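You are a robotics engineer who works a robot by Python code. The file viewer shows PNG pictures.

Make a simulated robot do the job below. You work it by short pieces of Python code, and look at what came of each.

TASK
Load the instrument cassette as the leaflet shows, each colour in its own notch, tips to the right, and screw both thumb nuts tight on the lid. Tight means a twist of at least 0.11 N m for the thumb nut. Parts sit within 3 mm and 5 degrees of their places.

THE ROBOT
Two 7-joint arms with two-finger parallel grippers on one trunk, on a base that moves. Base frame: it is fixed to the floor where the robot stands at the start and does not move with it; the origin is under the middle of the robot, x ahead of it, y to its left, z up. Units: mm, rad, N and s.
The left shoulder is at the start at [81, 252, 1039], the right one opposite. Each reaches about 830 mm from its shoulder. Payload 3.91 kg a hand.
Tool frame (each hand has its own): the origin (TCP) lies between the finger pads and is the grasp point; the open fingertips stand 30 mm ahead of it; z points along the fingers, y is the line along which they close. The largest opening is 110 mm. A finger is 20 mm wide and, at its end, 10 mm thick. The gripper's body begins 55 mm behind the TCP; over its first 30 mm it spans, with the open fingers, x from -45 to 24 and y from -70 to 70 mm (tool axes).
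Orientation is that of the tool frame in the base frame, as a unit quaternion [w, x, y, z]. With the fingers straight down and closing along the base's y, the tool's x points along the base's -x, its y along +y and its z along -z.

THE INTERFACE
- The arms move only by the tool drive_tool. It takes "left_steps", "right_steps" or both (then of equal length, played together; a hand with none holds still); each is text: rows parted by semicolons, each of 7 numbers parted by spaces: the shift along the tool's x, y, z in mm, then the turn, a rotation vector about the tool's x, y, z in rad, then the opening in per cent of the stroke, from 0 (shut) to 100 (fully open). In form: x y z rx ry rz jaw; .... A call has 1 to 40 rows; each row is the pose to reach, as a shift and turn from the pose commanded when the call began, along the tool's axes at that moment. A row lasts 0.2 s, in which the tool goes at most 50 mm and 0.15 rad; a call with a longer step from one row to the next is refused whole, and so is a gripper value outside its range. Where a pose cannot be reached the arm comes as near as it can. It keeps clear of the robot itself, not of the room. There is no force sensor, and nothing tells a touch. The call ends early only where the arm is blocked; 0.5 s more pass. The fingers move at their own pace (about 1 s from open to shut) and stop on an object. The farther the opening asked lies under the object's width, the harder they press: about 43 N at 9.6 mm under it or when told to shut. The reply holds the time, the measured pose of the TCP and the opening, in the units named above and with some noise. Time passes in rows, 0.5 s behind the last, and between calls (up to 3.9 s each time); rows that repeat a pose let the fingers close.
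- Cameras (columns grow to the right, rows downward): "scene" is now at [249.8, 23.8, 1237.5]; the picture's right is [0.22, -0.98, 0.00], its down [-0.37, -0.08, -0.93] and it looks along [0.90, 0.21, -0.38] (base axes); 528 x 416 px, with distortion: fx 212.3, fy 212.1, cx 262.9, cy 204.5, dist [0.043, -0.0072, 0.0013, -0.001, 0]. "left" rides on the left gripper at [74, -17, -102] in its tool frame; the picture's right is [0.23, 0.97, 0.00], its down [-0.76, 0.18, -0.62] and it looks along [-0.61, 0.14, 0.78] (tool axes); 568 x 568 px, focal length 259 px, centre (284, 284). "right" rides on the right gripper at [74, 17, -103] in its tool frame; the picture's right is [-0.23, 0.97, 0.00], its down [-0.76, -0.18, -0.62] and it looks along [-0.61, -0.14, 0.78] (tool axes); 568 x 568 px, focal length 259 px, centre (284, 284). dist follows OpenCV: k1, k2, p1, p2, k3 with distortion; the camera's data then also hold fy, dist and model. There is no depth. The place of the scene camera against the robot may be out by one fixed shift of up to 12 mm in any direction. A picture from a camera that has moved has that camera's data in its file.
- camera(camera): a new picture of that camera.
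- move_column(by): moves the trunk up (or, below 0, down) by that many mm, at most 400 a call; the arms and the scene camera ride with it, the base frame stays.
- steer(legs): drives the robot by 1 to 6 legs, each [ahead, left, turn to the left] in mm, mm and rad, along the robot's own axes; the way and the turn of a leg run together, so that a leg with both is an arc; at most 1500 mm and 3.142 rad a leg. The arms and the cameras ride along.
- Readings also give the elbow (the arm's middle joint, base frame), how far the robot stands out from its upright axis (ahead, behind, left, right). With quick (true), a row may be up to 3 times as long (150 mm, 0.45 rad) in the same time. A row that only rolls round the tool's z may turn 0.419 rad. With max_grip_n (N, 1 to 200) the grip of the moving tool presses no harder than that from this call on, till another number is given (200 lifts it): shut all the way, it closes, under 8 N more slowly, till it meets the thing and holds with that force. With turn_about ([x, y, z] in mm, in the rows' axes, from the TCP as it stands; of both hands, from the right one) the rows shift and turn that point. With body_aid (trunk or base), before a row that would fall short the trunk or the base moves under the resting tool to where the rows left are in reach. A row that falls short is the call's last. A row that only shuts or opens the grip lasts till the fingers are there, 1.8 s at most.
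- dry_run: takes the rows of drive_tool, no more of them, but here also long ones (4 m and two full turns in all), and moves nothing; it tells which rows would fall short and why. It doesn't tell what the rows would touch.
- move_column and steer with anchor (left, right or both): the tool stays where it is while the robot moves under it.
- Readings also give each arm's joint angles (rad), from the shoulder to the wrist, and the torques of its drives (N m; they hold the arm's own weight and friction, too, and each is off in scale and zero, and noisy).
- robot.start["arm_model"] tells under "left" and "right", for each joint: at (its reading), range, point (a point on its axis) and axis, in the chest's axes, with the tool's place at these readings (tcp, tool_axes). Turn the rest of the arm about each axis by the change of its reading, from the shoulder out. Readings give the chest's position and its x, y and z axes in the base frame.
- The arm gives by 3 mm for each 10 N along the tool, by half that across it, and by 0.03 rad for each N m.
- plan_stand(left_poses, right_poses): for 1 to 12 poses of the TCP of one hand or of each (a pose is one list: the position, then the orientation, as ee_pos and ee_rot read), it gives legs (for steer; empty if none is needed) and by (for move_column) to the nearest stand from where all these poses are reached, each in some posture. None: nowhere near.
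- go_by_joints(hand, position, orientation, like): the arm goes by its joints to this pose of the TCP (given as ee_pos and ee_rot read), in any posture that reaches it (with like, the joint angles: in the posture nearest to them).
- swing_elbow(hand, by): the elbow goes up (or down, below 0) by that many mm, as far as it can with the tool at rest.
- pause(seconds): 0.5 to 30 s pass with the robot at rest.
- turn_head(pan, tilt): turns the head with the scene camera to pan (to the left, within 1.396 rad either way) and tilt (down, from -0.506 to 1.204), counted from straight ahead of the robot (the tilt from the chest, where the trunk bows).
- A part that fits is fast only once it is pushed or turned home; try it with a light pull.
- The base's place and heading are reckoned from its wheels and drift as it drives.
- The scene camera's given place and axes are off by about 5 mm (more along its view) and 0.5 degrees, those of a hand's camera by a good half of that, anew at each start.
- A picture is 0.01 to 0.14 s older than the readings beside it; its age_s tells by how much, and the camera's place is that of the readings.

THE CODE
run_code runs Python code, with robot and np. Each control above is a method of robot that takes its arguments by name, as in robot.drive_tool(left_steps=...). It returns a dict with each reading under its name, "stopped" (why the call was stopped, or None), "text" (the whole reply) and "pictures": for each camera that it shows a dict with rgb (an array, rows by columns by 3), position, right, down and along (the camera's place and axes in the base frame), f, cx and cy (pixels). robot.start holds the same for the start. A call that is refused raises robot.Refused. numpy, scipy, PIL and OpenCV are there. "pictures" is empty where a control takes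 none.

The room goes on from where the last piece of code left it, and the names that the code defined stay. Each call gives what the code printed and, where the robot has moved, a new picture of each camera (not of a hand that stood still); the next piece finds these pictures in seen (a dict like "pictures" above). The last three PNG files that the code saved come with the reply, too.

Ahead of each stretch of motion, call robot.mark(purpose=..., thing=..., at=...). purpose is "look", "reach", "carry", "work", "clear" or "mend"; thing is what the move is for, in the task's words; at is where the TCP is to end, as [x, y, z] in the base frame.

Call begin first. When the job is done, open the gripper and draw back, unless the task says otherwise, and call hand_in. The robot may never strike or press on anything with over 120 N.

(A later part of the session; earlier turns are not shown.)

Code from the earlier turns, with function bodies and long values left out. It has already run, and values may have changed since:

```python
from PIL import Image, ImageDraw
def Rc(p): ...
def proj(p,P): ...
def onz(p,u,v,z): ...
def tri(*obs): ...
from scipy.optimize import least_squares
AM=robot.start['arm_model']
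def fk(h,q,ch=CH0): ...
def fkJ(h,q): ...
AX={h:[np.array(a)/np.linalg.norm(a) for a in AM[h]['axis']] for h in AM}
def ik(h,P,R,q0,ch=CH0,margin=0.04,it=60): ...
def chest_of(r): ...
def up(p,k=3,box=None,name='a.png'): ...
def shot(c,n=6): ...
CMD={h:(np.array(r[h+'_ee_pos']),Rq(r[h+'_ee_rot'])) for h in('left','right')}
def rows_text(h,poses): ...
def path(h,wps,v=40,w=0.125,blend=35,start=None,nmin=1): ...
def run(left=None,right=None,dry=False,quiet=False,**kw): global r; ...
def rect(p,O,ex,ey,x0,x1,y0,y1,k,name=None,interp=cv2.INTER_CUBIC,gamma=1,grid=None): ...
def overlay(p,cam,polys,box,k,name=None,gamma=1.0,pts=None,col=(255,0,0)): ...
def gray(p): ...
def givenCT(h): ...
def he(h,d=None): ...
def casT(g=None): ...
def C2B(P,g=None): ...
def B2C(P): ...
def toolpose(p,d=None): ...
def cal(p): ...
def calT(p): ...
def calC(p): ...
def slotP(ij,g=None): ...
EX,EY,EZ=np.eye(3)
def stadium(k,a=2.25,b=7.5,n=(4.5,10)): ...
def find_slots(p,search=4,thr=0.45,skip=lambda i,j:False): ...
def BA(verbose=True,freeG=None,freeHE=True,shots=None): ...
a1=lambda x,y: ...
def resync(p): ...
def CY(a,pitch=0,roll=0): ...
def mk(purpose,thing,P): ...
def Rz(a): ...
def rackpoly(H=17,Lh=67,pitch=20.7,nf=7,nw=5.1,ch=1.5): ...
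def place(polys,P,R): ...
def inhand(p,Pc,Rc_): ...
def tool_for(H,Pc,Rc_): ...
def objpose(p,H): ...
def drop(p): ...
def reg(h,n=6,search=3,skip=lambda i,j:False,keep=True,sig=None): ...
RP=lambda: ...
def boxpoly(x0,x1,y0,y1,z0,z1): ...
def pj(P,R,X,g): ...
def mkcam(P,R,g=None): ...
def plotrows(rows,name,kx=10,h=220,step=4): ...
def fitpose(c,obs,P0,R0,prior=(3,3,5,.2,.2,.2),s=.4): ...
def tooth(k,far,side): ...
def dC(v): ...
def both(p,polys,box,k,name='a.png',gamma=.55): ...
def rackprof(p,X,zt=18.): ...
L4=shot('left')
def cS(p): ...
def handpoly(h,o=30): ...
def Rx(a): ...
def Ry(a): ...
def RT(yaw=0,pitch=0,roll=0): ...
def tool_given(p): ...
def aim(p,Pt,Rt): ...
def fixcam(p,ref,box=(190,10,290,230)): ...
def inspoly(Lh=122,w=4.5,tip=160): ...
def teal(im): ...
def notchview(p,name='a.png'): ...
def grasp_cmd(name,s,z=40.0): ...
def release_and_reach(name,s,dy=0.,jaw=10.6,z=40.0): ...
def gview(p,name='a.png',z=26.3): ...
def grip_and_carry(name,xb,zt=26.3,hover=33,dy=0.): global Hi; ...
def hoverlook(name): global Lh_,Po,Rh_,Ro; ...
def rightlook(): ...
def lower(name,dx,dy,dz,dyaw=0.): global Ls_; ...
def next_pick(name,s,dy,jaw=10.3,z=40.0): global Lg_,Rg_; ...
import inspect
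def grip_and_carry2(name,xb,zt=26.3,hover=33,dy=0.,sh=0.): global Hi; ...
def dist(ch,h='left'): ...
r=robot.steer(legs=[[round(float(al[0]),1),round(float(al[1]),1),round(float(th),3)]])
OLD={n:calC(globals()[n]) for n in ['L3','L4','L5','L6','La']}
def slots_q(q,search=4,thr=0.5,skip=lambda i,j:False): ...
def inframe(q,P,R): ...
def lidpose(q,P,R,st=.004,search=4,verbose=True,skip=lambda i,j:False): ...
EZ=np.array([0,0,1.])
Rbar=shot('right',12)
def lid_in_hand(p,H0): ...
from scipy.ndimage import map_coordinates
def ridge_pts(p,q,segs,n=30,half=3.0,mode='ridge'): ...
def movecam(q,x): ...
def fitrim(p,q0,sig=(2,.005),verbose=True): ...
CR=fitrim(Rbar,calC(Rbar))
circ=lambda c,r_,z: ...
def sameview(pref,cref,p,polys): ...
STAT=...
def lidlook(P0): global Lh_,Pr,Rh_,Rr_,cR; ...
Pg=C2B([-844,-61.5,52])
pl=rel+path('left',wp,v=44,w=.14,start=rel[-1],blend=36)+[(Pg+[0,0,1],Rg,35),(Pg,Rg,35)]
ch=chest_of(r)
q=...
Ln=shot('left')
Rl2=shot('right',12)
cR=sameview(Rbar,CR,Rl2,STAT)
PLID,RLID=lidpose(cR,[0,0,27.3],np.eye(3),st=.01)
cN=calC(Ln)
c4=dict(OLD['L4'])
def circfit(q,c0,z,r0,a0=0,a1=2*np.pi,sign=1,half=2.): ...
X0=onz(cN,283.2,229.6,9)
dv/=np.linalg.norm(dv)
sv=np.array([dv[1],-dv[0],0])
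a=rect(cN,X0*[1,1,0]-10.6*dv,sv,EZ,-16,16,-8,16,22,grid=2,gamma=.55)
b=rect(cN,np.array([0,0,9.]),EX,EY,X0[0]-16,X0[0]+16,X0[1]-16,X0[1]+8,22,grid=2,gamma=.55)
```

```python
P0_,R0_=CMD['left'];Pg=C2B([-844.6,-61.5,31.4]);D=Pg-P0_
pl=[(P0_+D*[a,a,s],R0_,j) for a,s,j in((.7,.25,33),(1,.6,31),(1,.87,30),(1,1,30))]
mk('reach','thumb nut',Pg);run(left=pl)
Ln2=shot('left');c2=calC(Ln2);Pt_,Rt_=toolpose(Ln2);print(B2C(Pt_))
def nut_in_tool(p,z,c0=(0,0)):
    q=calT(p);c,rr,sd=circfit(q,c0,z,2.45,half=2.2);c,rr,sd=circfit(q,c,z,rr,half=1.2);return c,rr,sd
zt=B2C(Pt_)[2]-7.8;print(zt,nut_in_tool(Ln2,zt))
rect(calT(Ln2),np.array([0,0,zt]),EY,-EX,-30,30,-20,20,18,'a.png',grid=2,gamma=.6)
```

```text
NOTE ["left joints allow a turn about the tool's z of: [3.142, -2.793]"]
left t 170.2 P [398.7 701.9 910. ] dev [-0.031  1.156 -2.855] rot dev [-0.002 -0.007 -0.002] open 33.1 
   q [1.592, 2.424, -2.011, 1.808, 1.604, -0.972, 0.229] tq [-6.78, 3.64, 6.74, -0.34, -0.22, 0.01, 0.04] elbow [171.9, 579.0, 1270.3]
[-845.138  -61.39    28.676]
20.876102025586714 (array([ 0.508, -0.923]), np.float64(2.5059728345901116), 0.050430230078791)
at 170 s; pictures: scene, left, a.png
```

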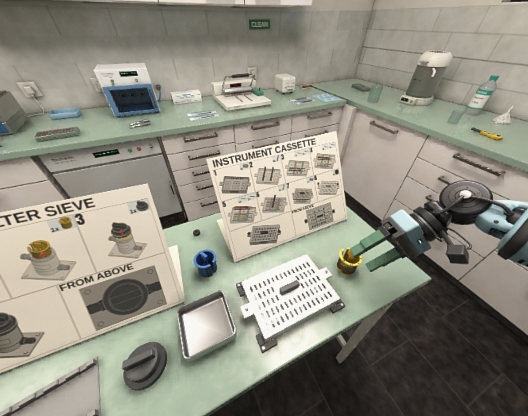

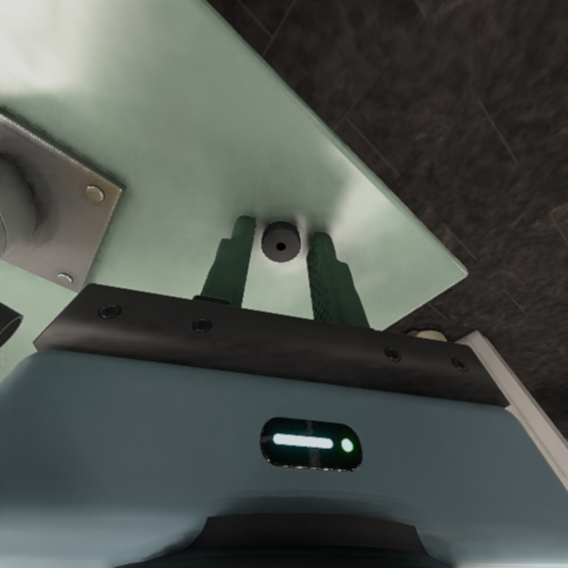

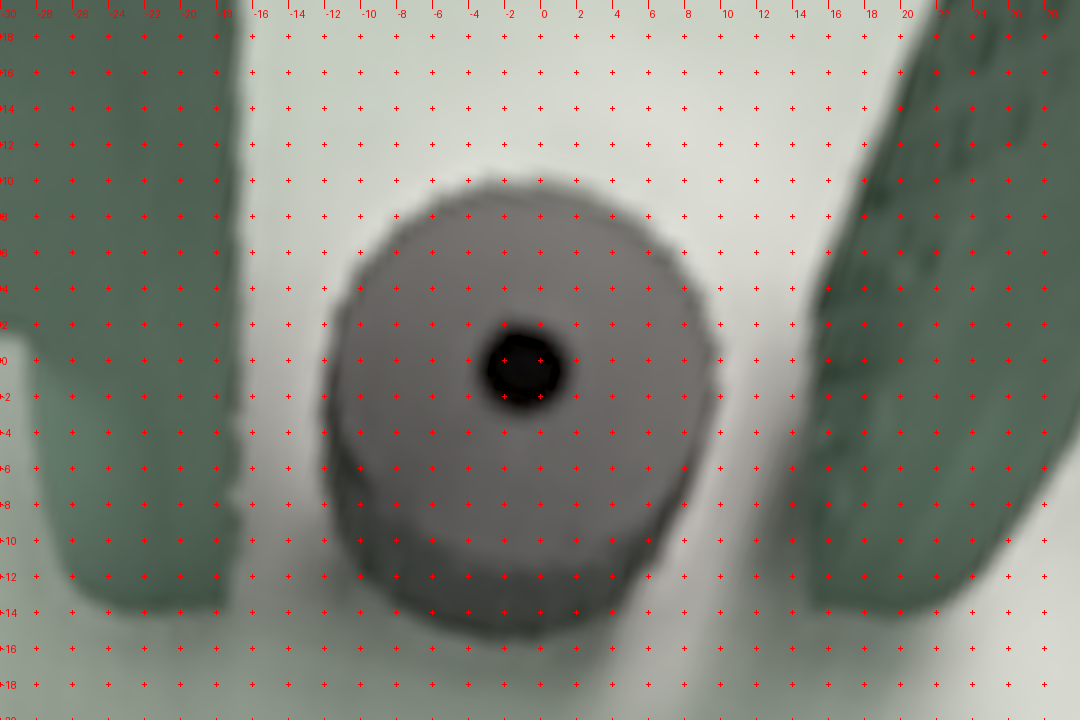

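```python
P0_,R0_=CMD['left'];P1=P0_+R0_@[.4,-.7,0]+[0,0,1.0]
mk('reach','thumb nut',P1);run(left=[(P1,R0_,27),(P1,R0_,24),(P1,R0_,0)],max_grip_n=20)
Ln3=shot('left');Pt_,Rt_=toolpose(Ln3);print(B2C(Pt_))
zt=B2C(Pt_)[2]-7.8;print(zt,nut_in_tool(Ln3,zt),tri((calC(Ln3),*proj(calT(Ln3),np.r_[nut_in_tool(Ln3,zt)[0],zt])[0]),(cN,283.2,229.6),(c4,452.25,112.4)))
rect(calT(Ln3),np.array([0,0,zt]),EY,-EX,-30,30,-20,20,18,'a.png',grid=2,gamma=.6)
```

```text
NOTE ["left joints allow a turn about the tool's z of: [3.142, -2.793]"]
left t 171.4 P [400.4 700.1 911.6] dev [ 1.598  0.159 -2.255] rot dev [ 0.001  0.004 -0.004] open 21.1 
   q [1.583, 2.421, -2.004, 1.817, 1.599, -0.976, 0.241] tq [-7.12, 4.23, 7.23, 0.11, -0.14, -0.04, 0.04] elbow [173.5, 582.7, 1273.9]
[-843.199  -60.586   29.937]
22.137211559253 (array([0.411, 0.194]), np.float64(2.500668788305111), 0.04888910871221048) (array([-843.652,  -61.344,    8.244]), [0.5, 0.3, 0.4])
at 171 s; pictures: scene, left, a.png
```

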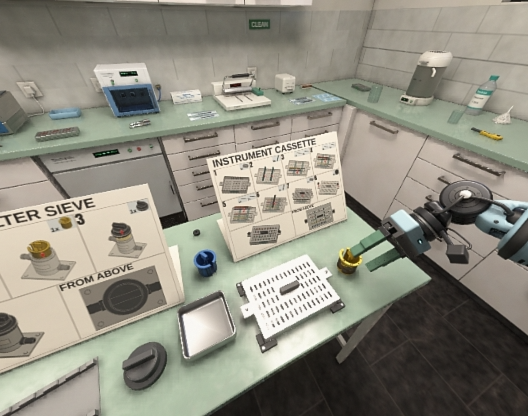

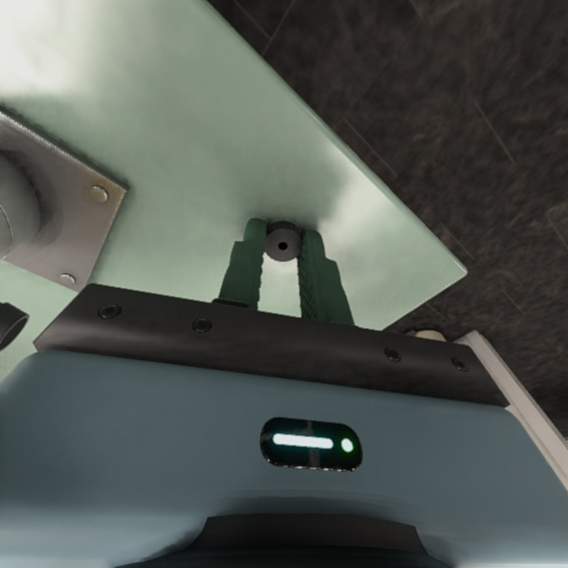

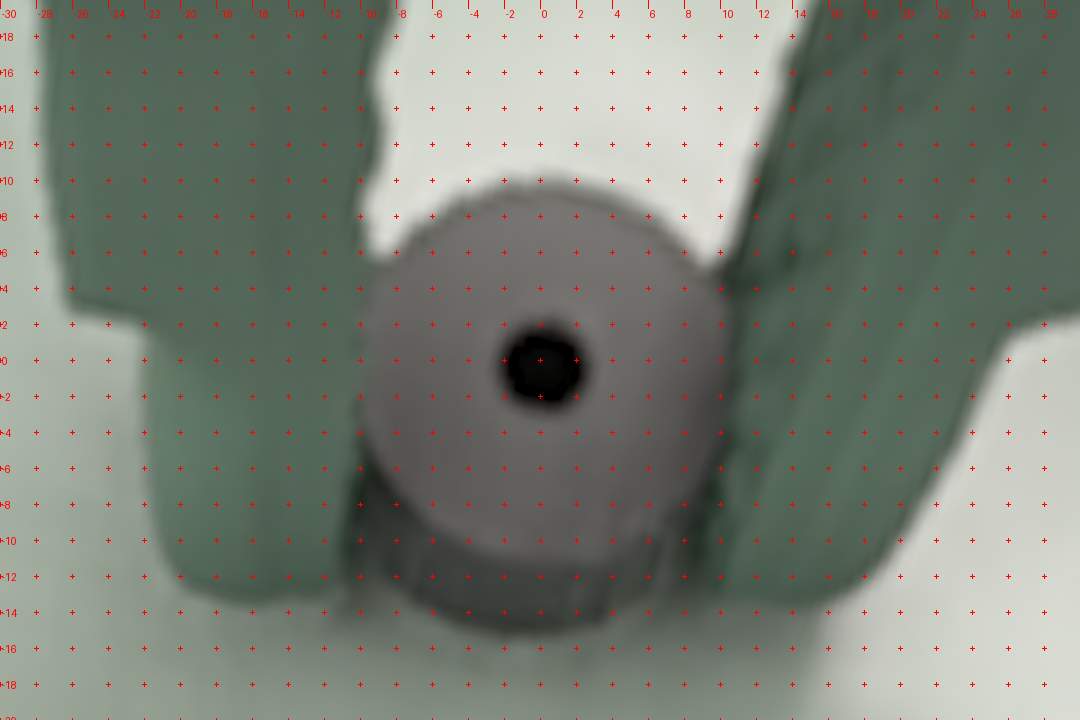

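```python
P0_,R0_=CMD['left'];st=(P0_+[0,0,8],R0_,0);YW=0.85
Pp=C2B(np.array([-112.3,.45,95])-[1.0,0,0]);Rp=RT(YW)
wp=[(P0_+dC([3,2,70]),R0_,0),(C2B([-805,-38,162]),RT(.45),0),(C2B([-640,45,168]),RT(.5),0),(C2B([-450,76,164]),RT(.6),0),(C2B([-260,46,152]),RT(.72),0),(Pp+dC([-22,4,34]),Rp,0),(Pp+[0,0,4],Rp,0)]
pl=[st]+path('left',wp,v=44,w=.14,start=st,blend=36)+[(Pp+[0,0,1],Rp,0),(Pp,Rp,0)]
t=robot.dry_run(left_steps=rows_text('left',pl))['text'];print(len(pl),t)
ch=chest_of(r);q=np.array(r['left_joint angles'])
for i,(P,R,j) in enumerate(pl):
    q,e=ik('left',P,R,q,ch);pts=fk('left',q,ch)[2]
    if i%3==0 or i==len(pl)-1:print(B2C(P).round(),q.round(2),round(e,1),'elbow',B2C(pts[3]).round(),round(np.linalg.norm(pts[5]-pts[1])))
```

```text
25 every row is in reach
[-844.  -62.   40.] [ 1.57  2.44 -1.98  1.83  1.61 -0.99  0.24] 0.0 elbow [-760. -307.  397.] 439
[-826.  -50.  128.] [ 1.45  2.52 -1.71  1.95  1.72 -1.15  0.27] 0.0 elbow [-745. -323.  438.] 409
[-726.    2.  165.] [ 1.15  2.46 -1.45  2.2   1.82 -1.05  0.63] 0.0 elbow [-738. -269.  503.] 344
[-607.   50.  167.] [ 1.02  2.23 -1.14  2.37  1.74 -1.1   1.17] 0.0 elbow [-751. -187.  493.] 297
[-480.   71.  165.] [ 0.86  1.79 -0.73  2.46  1.62 -1.38  1.77] 0.0 elbow [-749.  -70.  411.] 272
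[-353.   61.  158.] [ 0.97  1.07 -0.66  2.44  1.44 -1.94  2.28] 0.0 elbow [-642.   46.  241.] 276
[-227.   35.  146.] [ 1.25  0.66 -1.04  2.28  1.34 -1.97  2.66] 0.0 elbow [-507.  102.  223.] 321
[-121.    2.  109.] [ 1.28  0.34 -1.21  2.04  1.18 -1.93  2.84] 0.0 elbow [-399.   94.  203.] 387
[-113.    0.   95.] [ 1.26  0.32 -1.24  2.01  1.15 -1.9   2.82] 0.0 elbow [-395.   91.  197.] 395
at 171 s; pictures: scene
```

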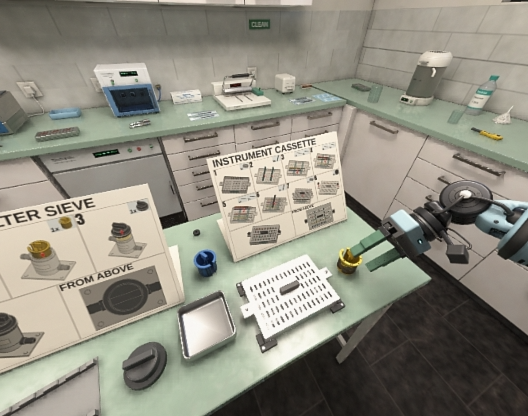

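```python
mk('carry','thumb nut onto the left stud',Pp);run(left=pl)
Lh_=shot('left',8);Rh_=shot('right',12);cR=sameview(Rbar,CR,Rh_,STAT)
print(B2C(toolpose(Lh_)[0]),nut_in_tool(Lh_,22.1))
up(Lh_,7,(200,130,370,290),'a.png');up(cR,9,(320,70,440,160),'b.png')
```

```text
NOTE ["left joints allow a turn about the tool's z of: [5.934, -0.175]"]
left t 176.7 P [575.4 -12.7 976. ] dev [ 0.896 -0.884 -0.455] rot dev [-0.003 -0.004 -0.001] open 21.1 
   q [1.431, 0.365, -1.412, 2.009, 1.262, -1.731, 2.885] tq [14.34, -0.88, 8.01, 2.74, -0.16, 0.01, -0.01] elbow [640.5, 287.3, 1124.8]
view shift [ 0.09 -0.01] cc 0.99
[-113.159    1.33    94.303] (array([0.435, 0.257]), np.float64(2.6836108973871773), 0.05199257053098973)
at 177 s; pictures: scene, left, a.png, b.png
```

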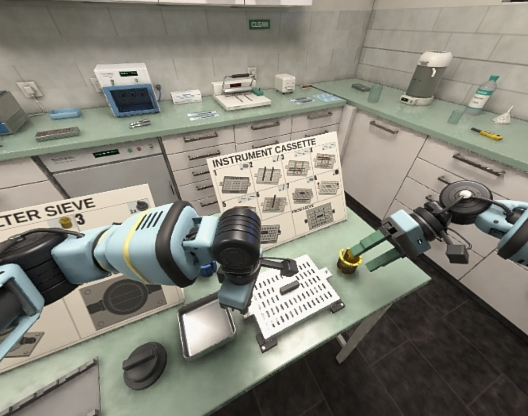

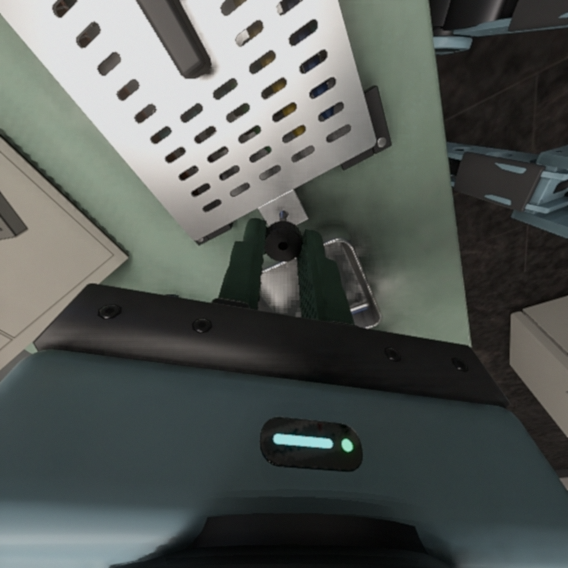

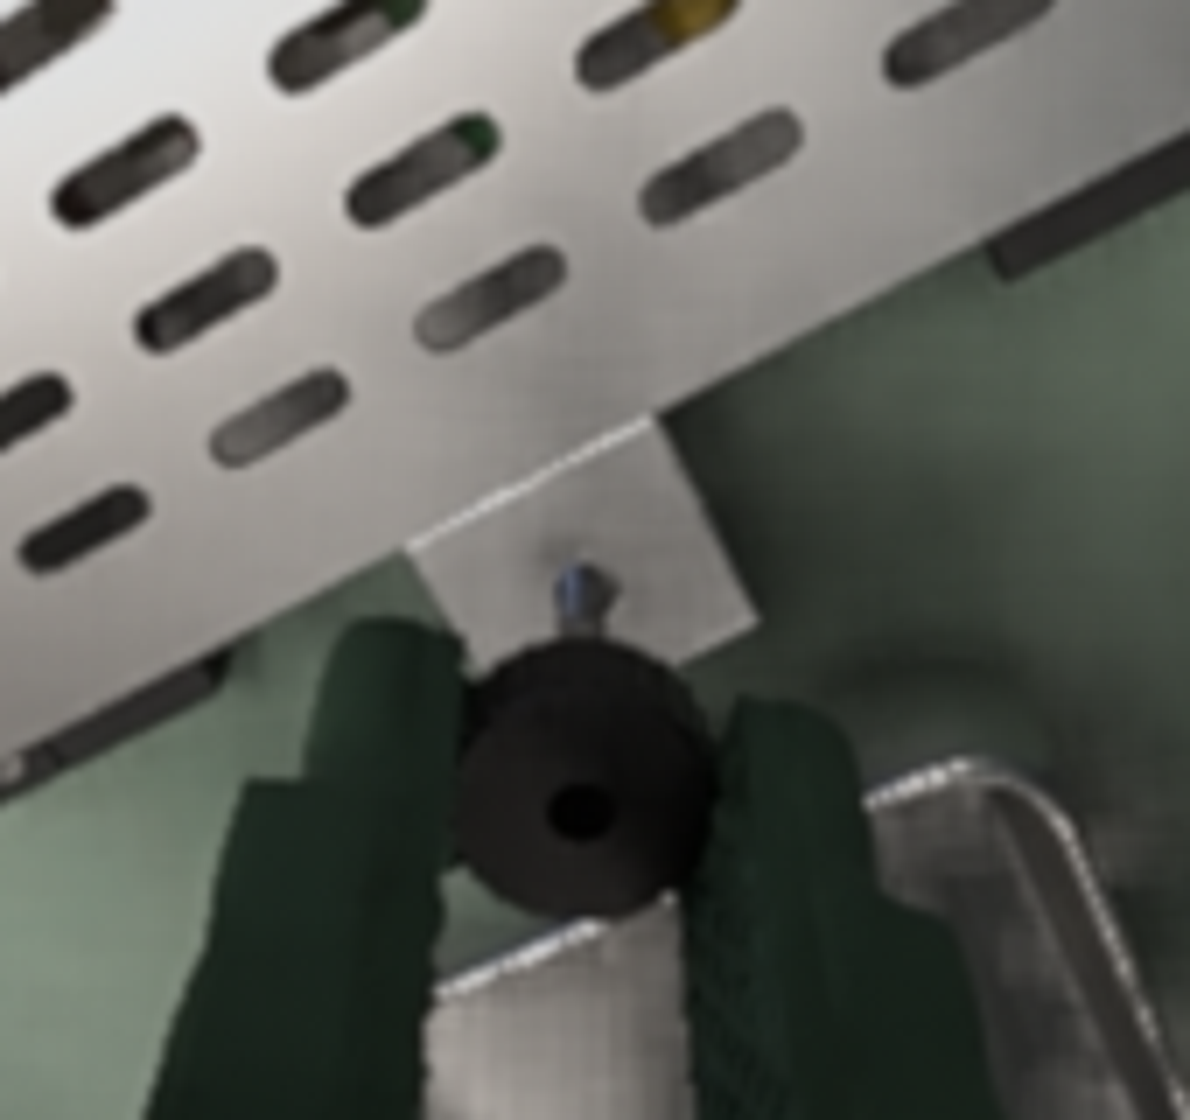

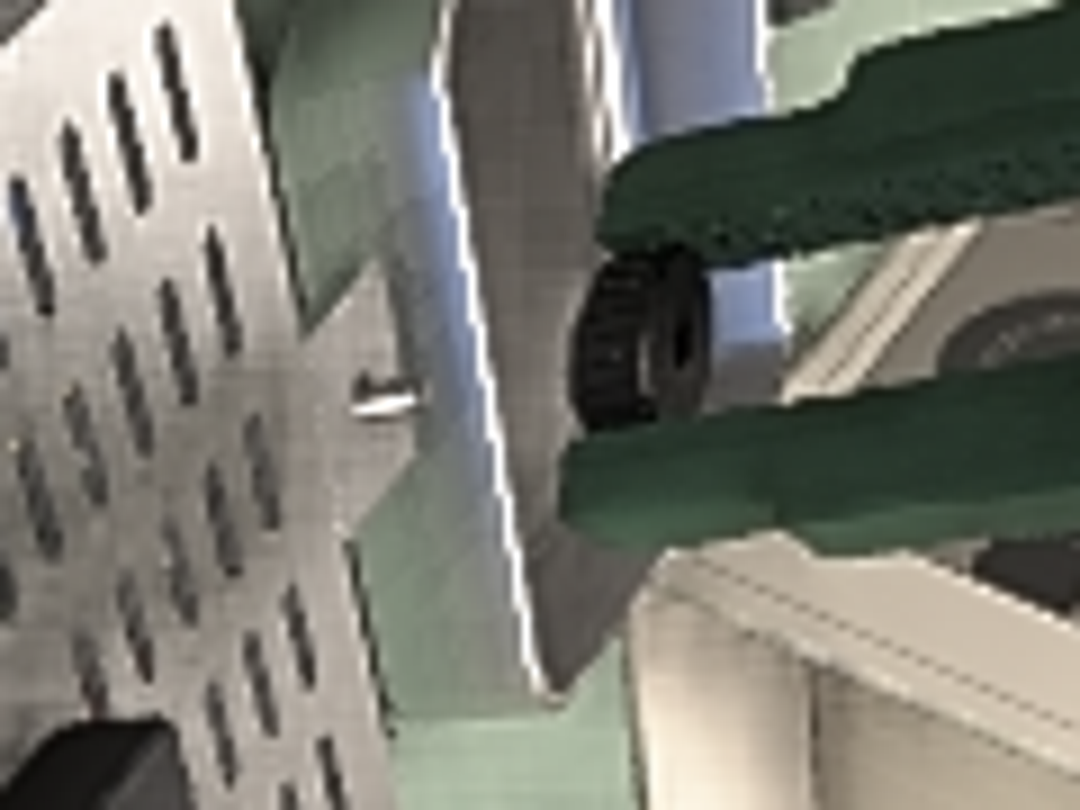

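```python
def lidcam(q,P0=None,R0=None,**k):
    P,R=lidpose(q,PLID if P0 is None else P0,RLID if R0 is None else R0,**k);return inframe(q,P,R),P,R
def tool_in(cl,p):
    t,Rh=he(p['cam']);R=Rc(cl)@Rh.T;return cl['position']-R@t,R
cl,P_,R_2=lidcam(calC(Lh_),R0=Rz(.003));cr,_,_=lidcam(cR)
Pt_,Rt_=tool_in(cl,Lh_);print('tool in lid',Pt_,'axis',Rt_[:,2])
hl=proj(calT(Lh_),[.43,.24,22.1])[0];hr=(320+684/9-.44,70+339/9-.44)
X,res=tri((cl,*hl),(cr,*hr));print('nut top in lid',X,res,'in tool',Rt_.T@(X-Pt_))
a=rect(cl,np.zeros(3),EX,EY,-126,-98,-14,14,20,grid=2);b=rect(cl,np.array([0,0,9.8]),EX,EY,-126,-98,-14,14,20,grid=2)
Image.fromarray(np.hstack([a,b])).save('a.png')
nut=[np.array(circ((.43,.24),rr,z))@Rt_.T+Pt_ for rr,z in((10.9,22.1),(10.9,31.9),(2.45,22.1))]
overlay(cr,cr,nut+[circ((-112.3,.7),2.45,z) for z in(0,9.8)],(345,85,415,135),16,'b.png',gamma=.6)
```

```text
25 slots rms px 0.06 P [-1.35   0.401 28.566] drot [ 0.153 -1.572 -2.29 ] sd [0.032 0.055 0.177 3.149 2.669 0.686]
53 slots rms px 0.07 P [ 0.016 -0.417 27.444] drot [ 0.931 -0.507 -0.167] sd [0.232 0.144 0.215 1.632 1.278 0.856]
tool in lid [-111.705    1.019   65.913] axis [ 0.002  0.002 -1.   ]
nut top in lid [-110.434   -0.215   46.05 ] [0.2, 0.2] in tool [ 1.771  0.141 19.862]
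at 177 s; pictures: a.png, b.png
```

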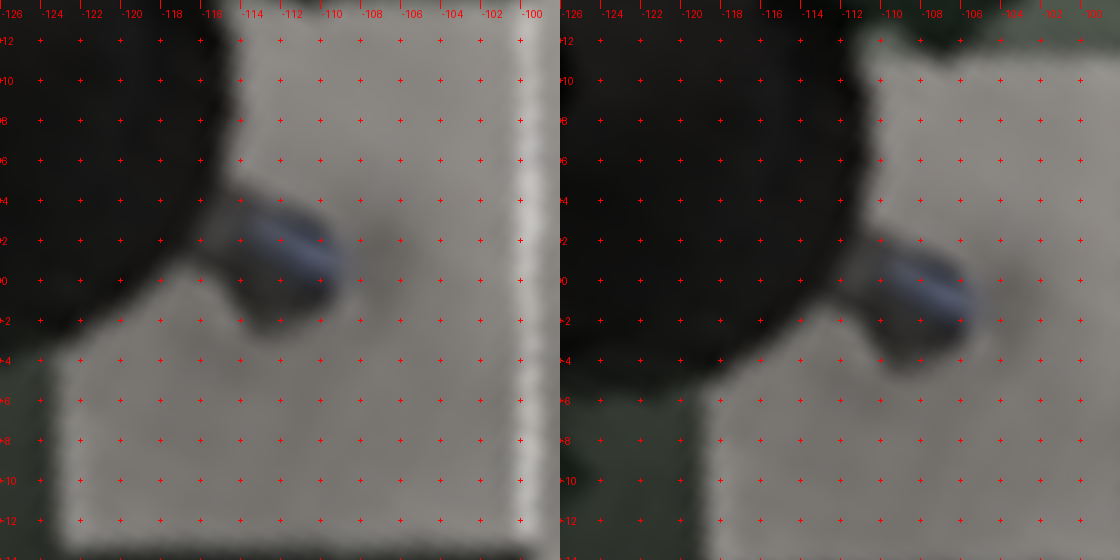

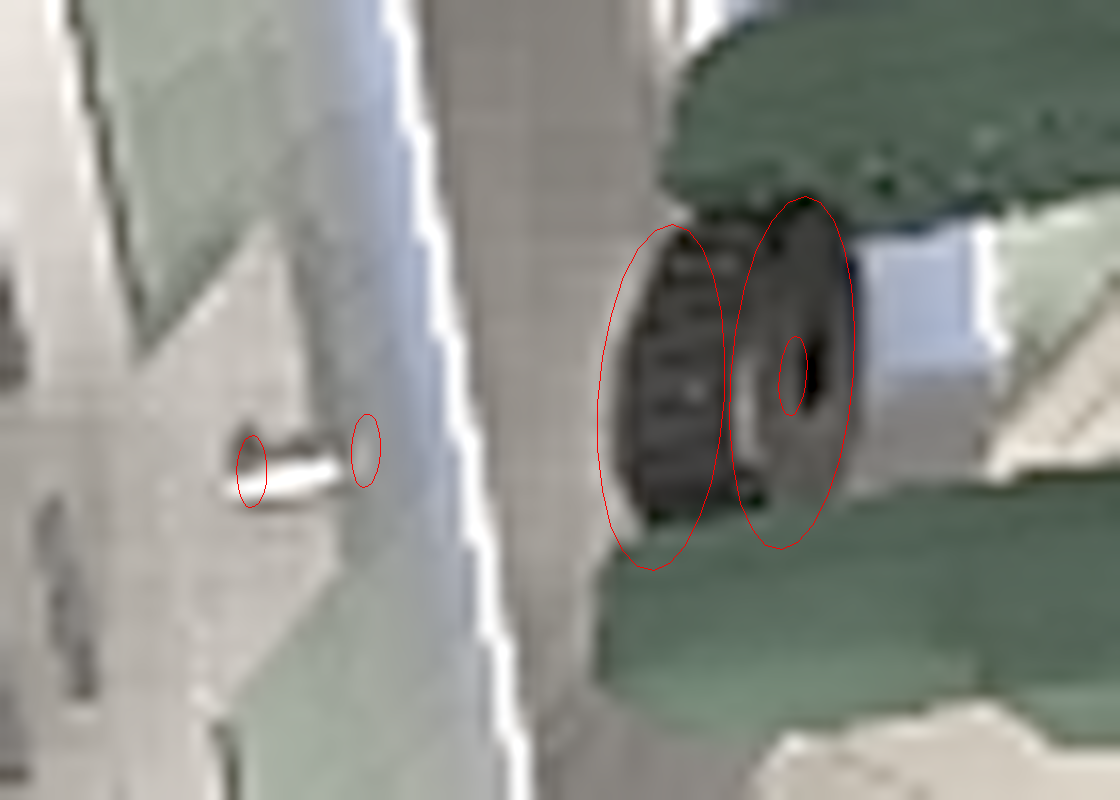

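```python
op=r['left_opening']
def fingers(op):
    out=[]
    for s in(-1,1):
        y0=s*(op/2+.27);y1=s*(op/2+10.5)
        out+=[[(9.3,y0,-20),(9.3,y0,30.1),(-9.3,y0,30.1),(-9.3,y0,-20)],[(9.3,y0,30.1),(9.3,y1,30.1),(9.3,y1,3),(9.3,y1+s*4.2,3),(9.3,y1+s*4.2,-20)],[(-9.3,y0,30.1),(-9.3,y1,30.1),(-9.3,y1,3),(-9.3,y1+s*4.2,3)]]
    return out
F=[np.array(f)@Rt_.T+Pt_ for f in fingers(op)]
nut=[np.array(circ((1.77,.14),rr,z))@Rt_.T+Pt_ for rr,z in((10.7,19.9),(10.7,28.4),(2.45,19.9))]
overlay(cr,cr,F+nut,(372,72,452,142),14,'b.png',gamma=.6)
overlay(Lh_,calT(Lh_),[np.array(f) for f in fingers(op)]+[np.array(circ((1.77,.14),rr,z)) for rr,z in((10.7,19.9),(10.7,28.4))],(225,205,345,285),10,'a.png',gamma=.5)
ims=[np.array(up(L4,8,(225,80,375,160),'c.png'))[:640,:1200],np.array(up(Ln,8,(50,160,200,290),'c.png'))[:1040,:1200]]
Image.fromarray(np.vstack(ims)).save('c.png')
```

```text
at 177 s; pictures: b.png, a.png, c.png
```

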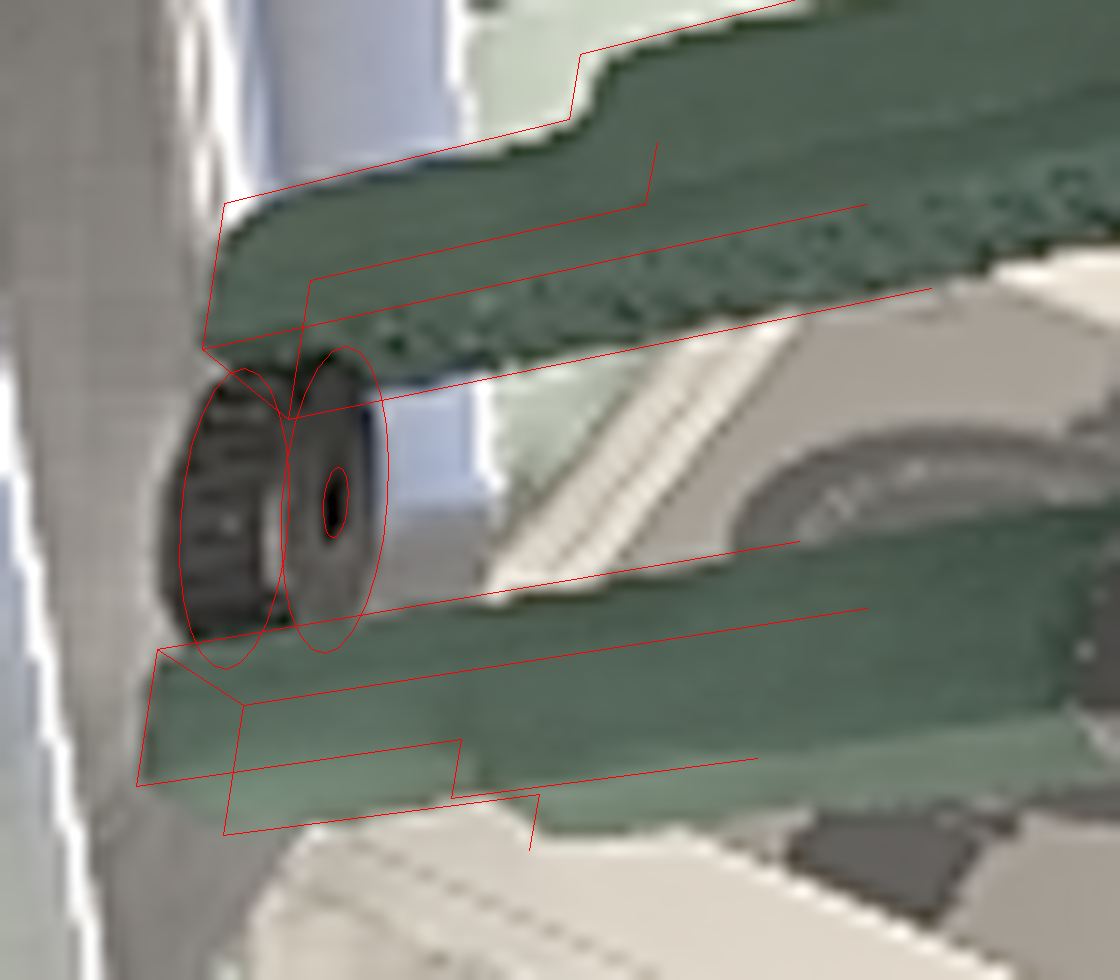

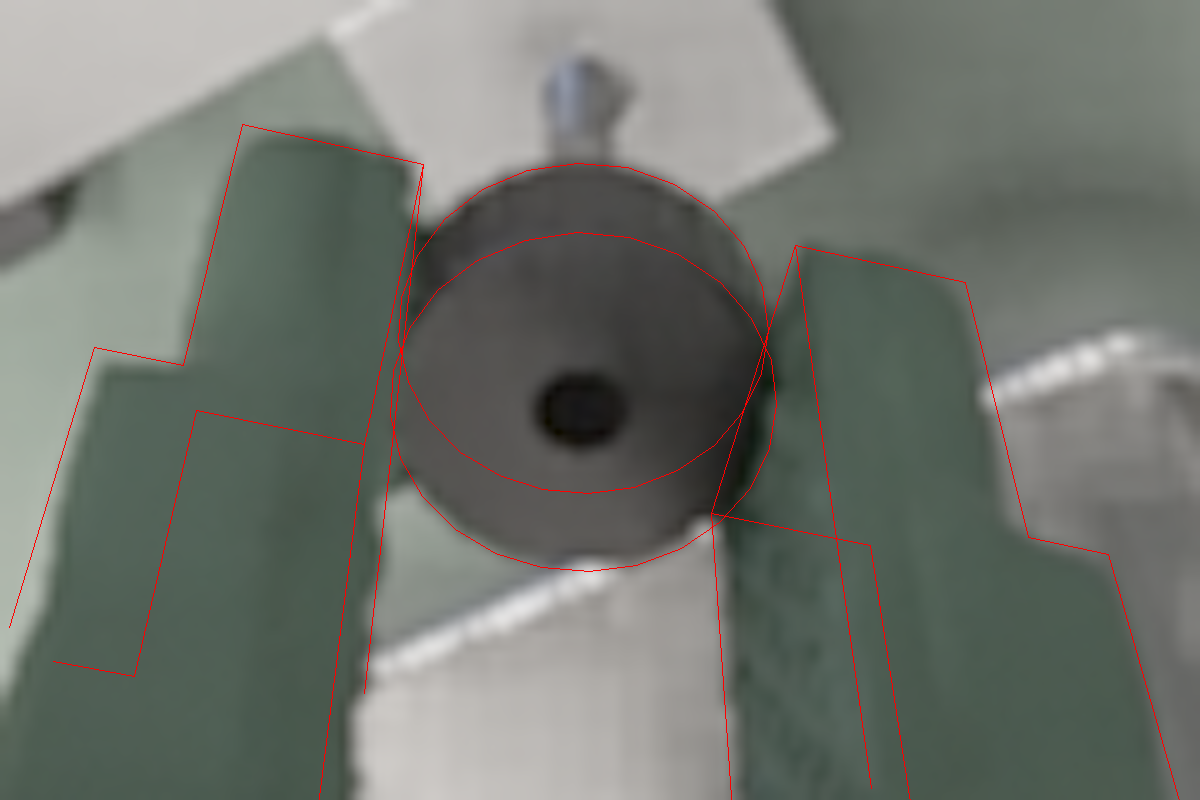

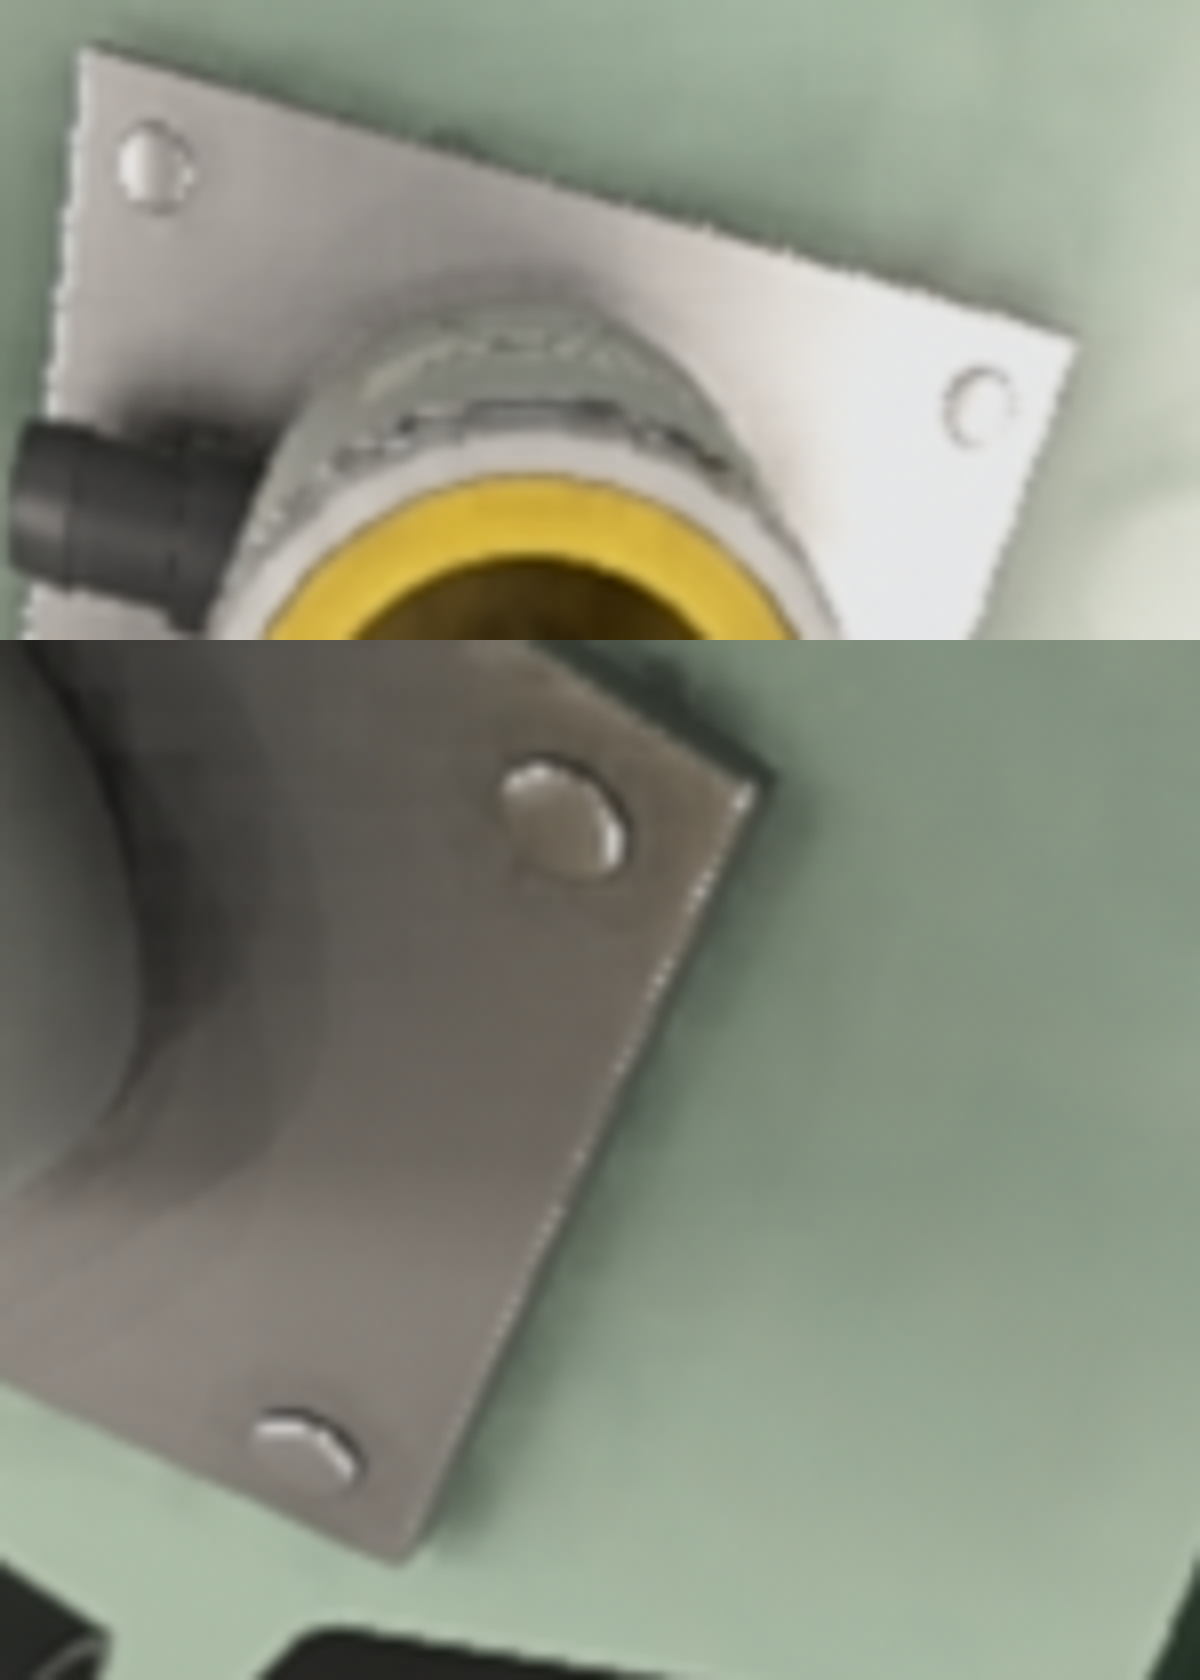

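```python
NUT=np.array([.95,.2,31.0]);STUD={'L':np.array([-112.0,1.05,0])}
def nutlook(side='L',right=True):
    global Lh_,Rh_,cl,cr,Pt_,Rt_
    Lh_=shot('left',6);cl,_,_=lidcam(calC(Lh_),P0=PLL,R0=RLL);Pt_,Rt_=tool_in(cl,Lh_)
    n=Pt_+Rt_@NUT;c=nut_in_tool(Lh_,21.2,NUT[:2])
    print('tool',Pt_,'axis',Rt_[:,2],'nut bottom - stud',n-STUD[side],'bore in tool',c[0],round(c[1],2))
    up(Lh_,7,(200,160,370,300),'a.png')
    if right:
        Rh_=shot('right',8);cr,_,_=lidcam(sameview(Rbar,CR,Rh_,STAT));up(cr,12,(325,85,415,145),'b.png')
PLL,RLL=P_,R_2
P0_,R0_=CMD['left'];D=dC([-.85,.6,-22.6])
pl=[(P0_+D*[a,a,s],R0_,0) for a,s in((.6,.15),(1,.45),(1,.73),(1,.91),(1,.98),(1,1))]
mk('carry','thumb nut onto the left stud',pl[-1][0]);run(left=pl);nutlook()
```

```text
NOTE ["left joints allow a turn about the tool's z of: [5.934, -0.175]"]
left t 178.2 P [576.8 -12.2 952.8] dev [ 1.836 -1.318 -1.055] rot dev [-0.003 -0.004  0.   ] open 21.1 
   q [1.395, 0.367, -1.44, 1.99, 1.213, -1.702, 2.869] tq [13.96, -0.97, 7.85, 3.27, -0.22, -0.03, 0.0] elbow [637.3, 291.0, 1114.7]
25 slots rms px 0.07 P [-1.492  1.609 26.96 ] drot [ 0.521 -0.996  1.42 ] sd [0.029 0.049 0.148 2.855 2.309 0.616]
tool [-111.509    0.76    43.965] axis [ 0.     0.001 -1.   ] nut bottom - stud [ 1.073 -1.027 12.964] bore in tool [ 0.665 -0.08 ] 2.36
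view shift [0.02 0.01] cc 0.99
49 slots rms px 0.1 P [ 0.078 -0.503 27.525] drot [ 0.796 -1.02  -0.141] sd [0.235 0.148 0.219 1.632 1.299 0.871]
at 178 s; pictures: scene, left, a.png, b.png
```

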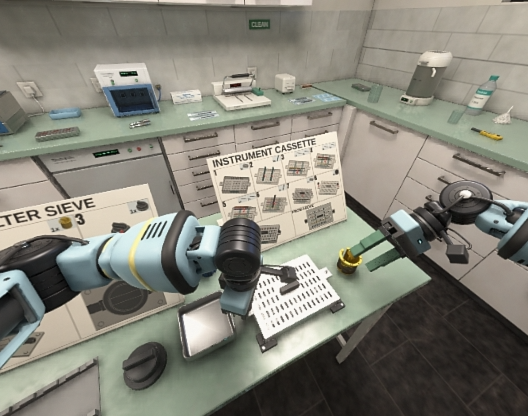

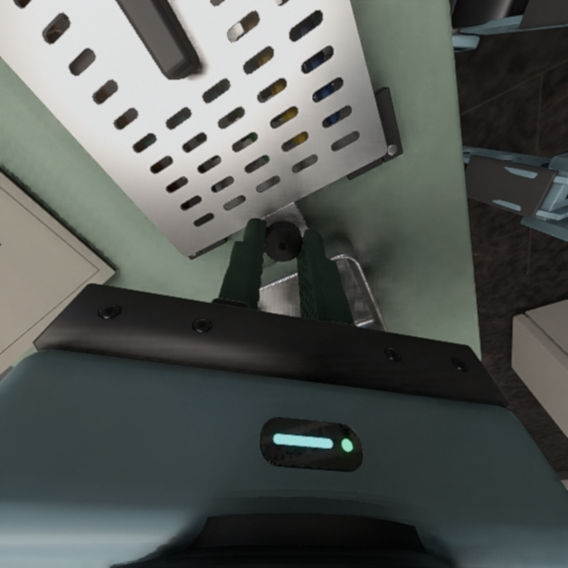

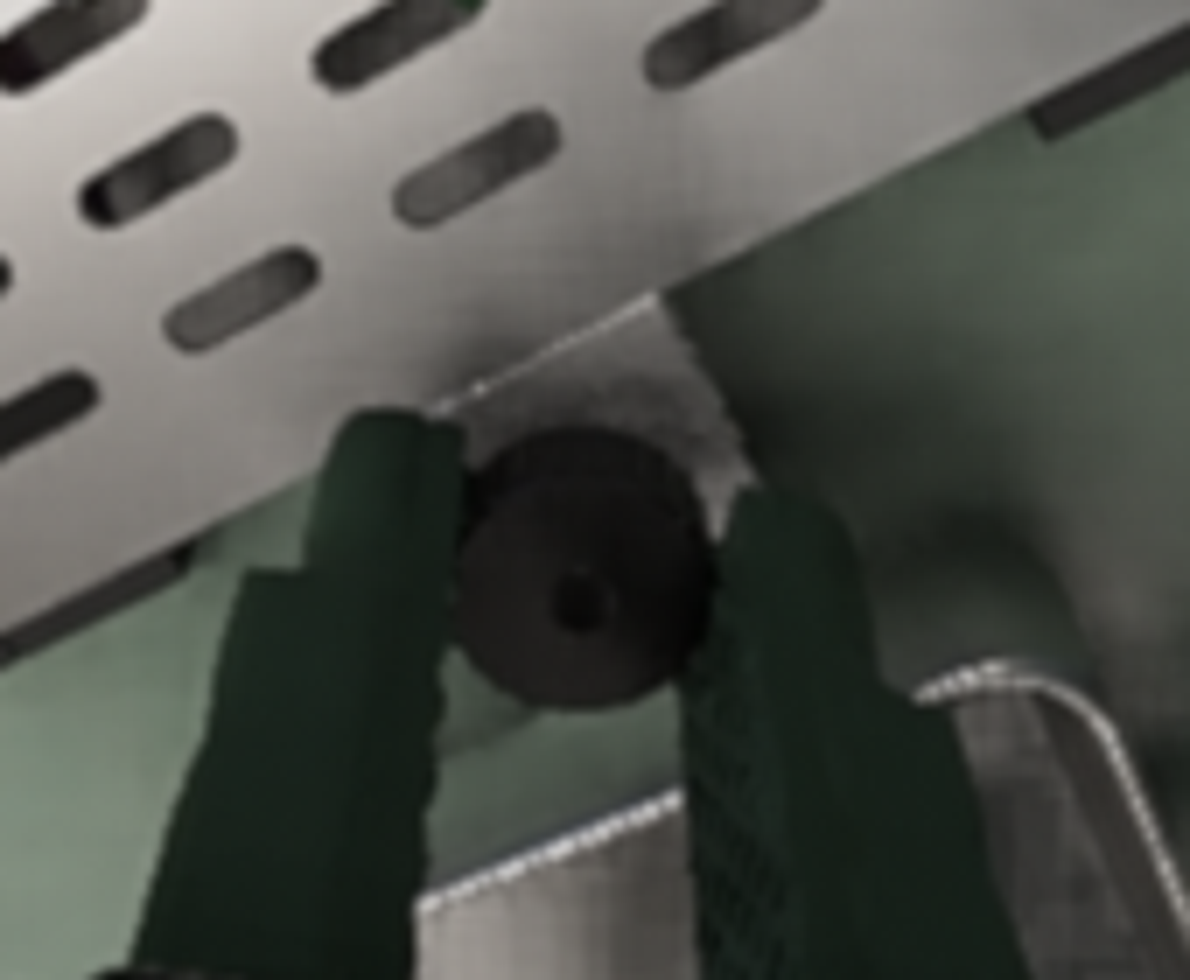

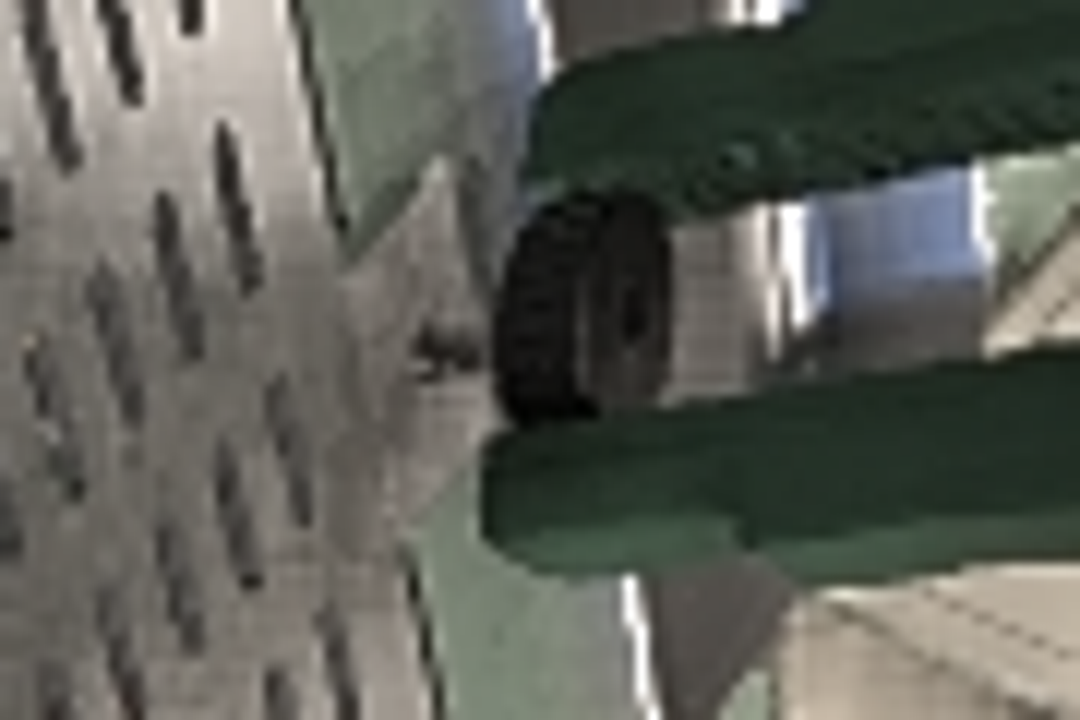

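```python
P0_,R0_=CMD['left'];D=dC([-.8,.8,-2.0])
pl=[(P0_+D*[1,1,.5],R0_,0),(P0_+D,R0_,0)]
mk('carry','thumb nut onto the left stud',pl[-1][0]);run(left=pl);nutlook()
```

```text
NOTE ["left joints allow a turn about the tool's z of: [5.934, -0.175]"]
left t 178.9 P [576.7  -9.3 952.9] dev [1.071 0.667 1.045] rot dev [-0.004 -0.002 -0.001] open 21.1 
   q [1.391, 0.375, -1.442, 1.991, 1.21, -1.696, 2.862] tq [13.46, -0.75, 7.61, 2.74, -0.22, -0.05, -0.03] elbow [634.8, 290.9, 1115.9]
25 slots rms px 0.05 P [-1.193  1.02  28.778] drot [ 0.379 -0.462 -0.471] sd [0.028 0.046 0.142 2.778 2.263 0.577]
tool [-113.69     2.341   42.072] axis [ 0.001  0.001 -1.   ] nut bottom - stud [-1.065  0.544 11.073] bore in tool [ 0.692 -0.094] 2.37
view shift [ 0.08 -0.13] cc 0.99
49 slots rms px 0.08 P [-0.128 -0.312 27.25 ] drot [ 0.873 -0.424 -0.587] sd [0.235 0.149 0.219 1.651 1.296 0.871]
at 179 s; pictures: scene, a.png, b.png
```

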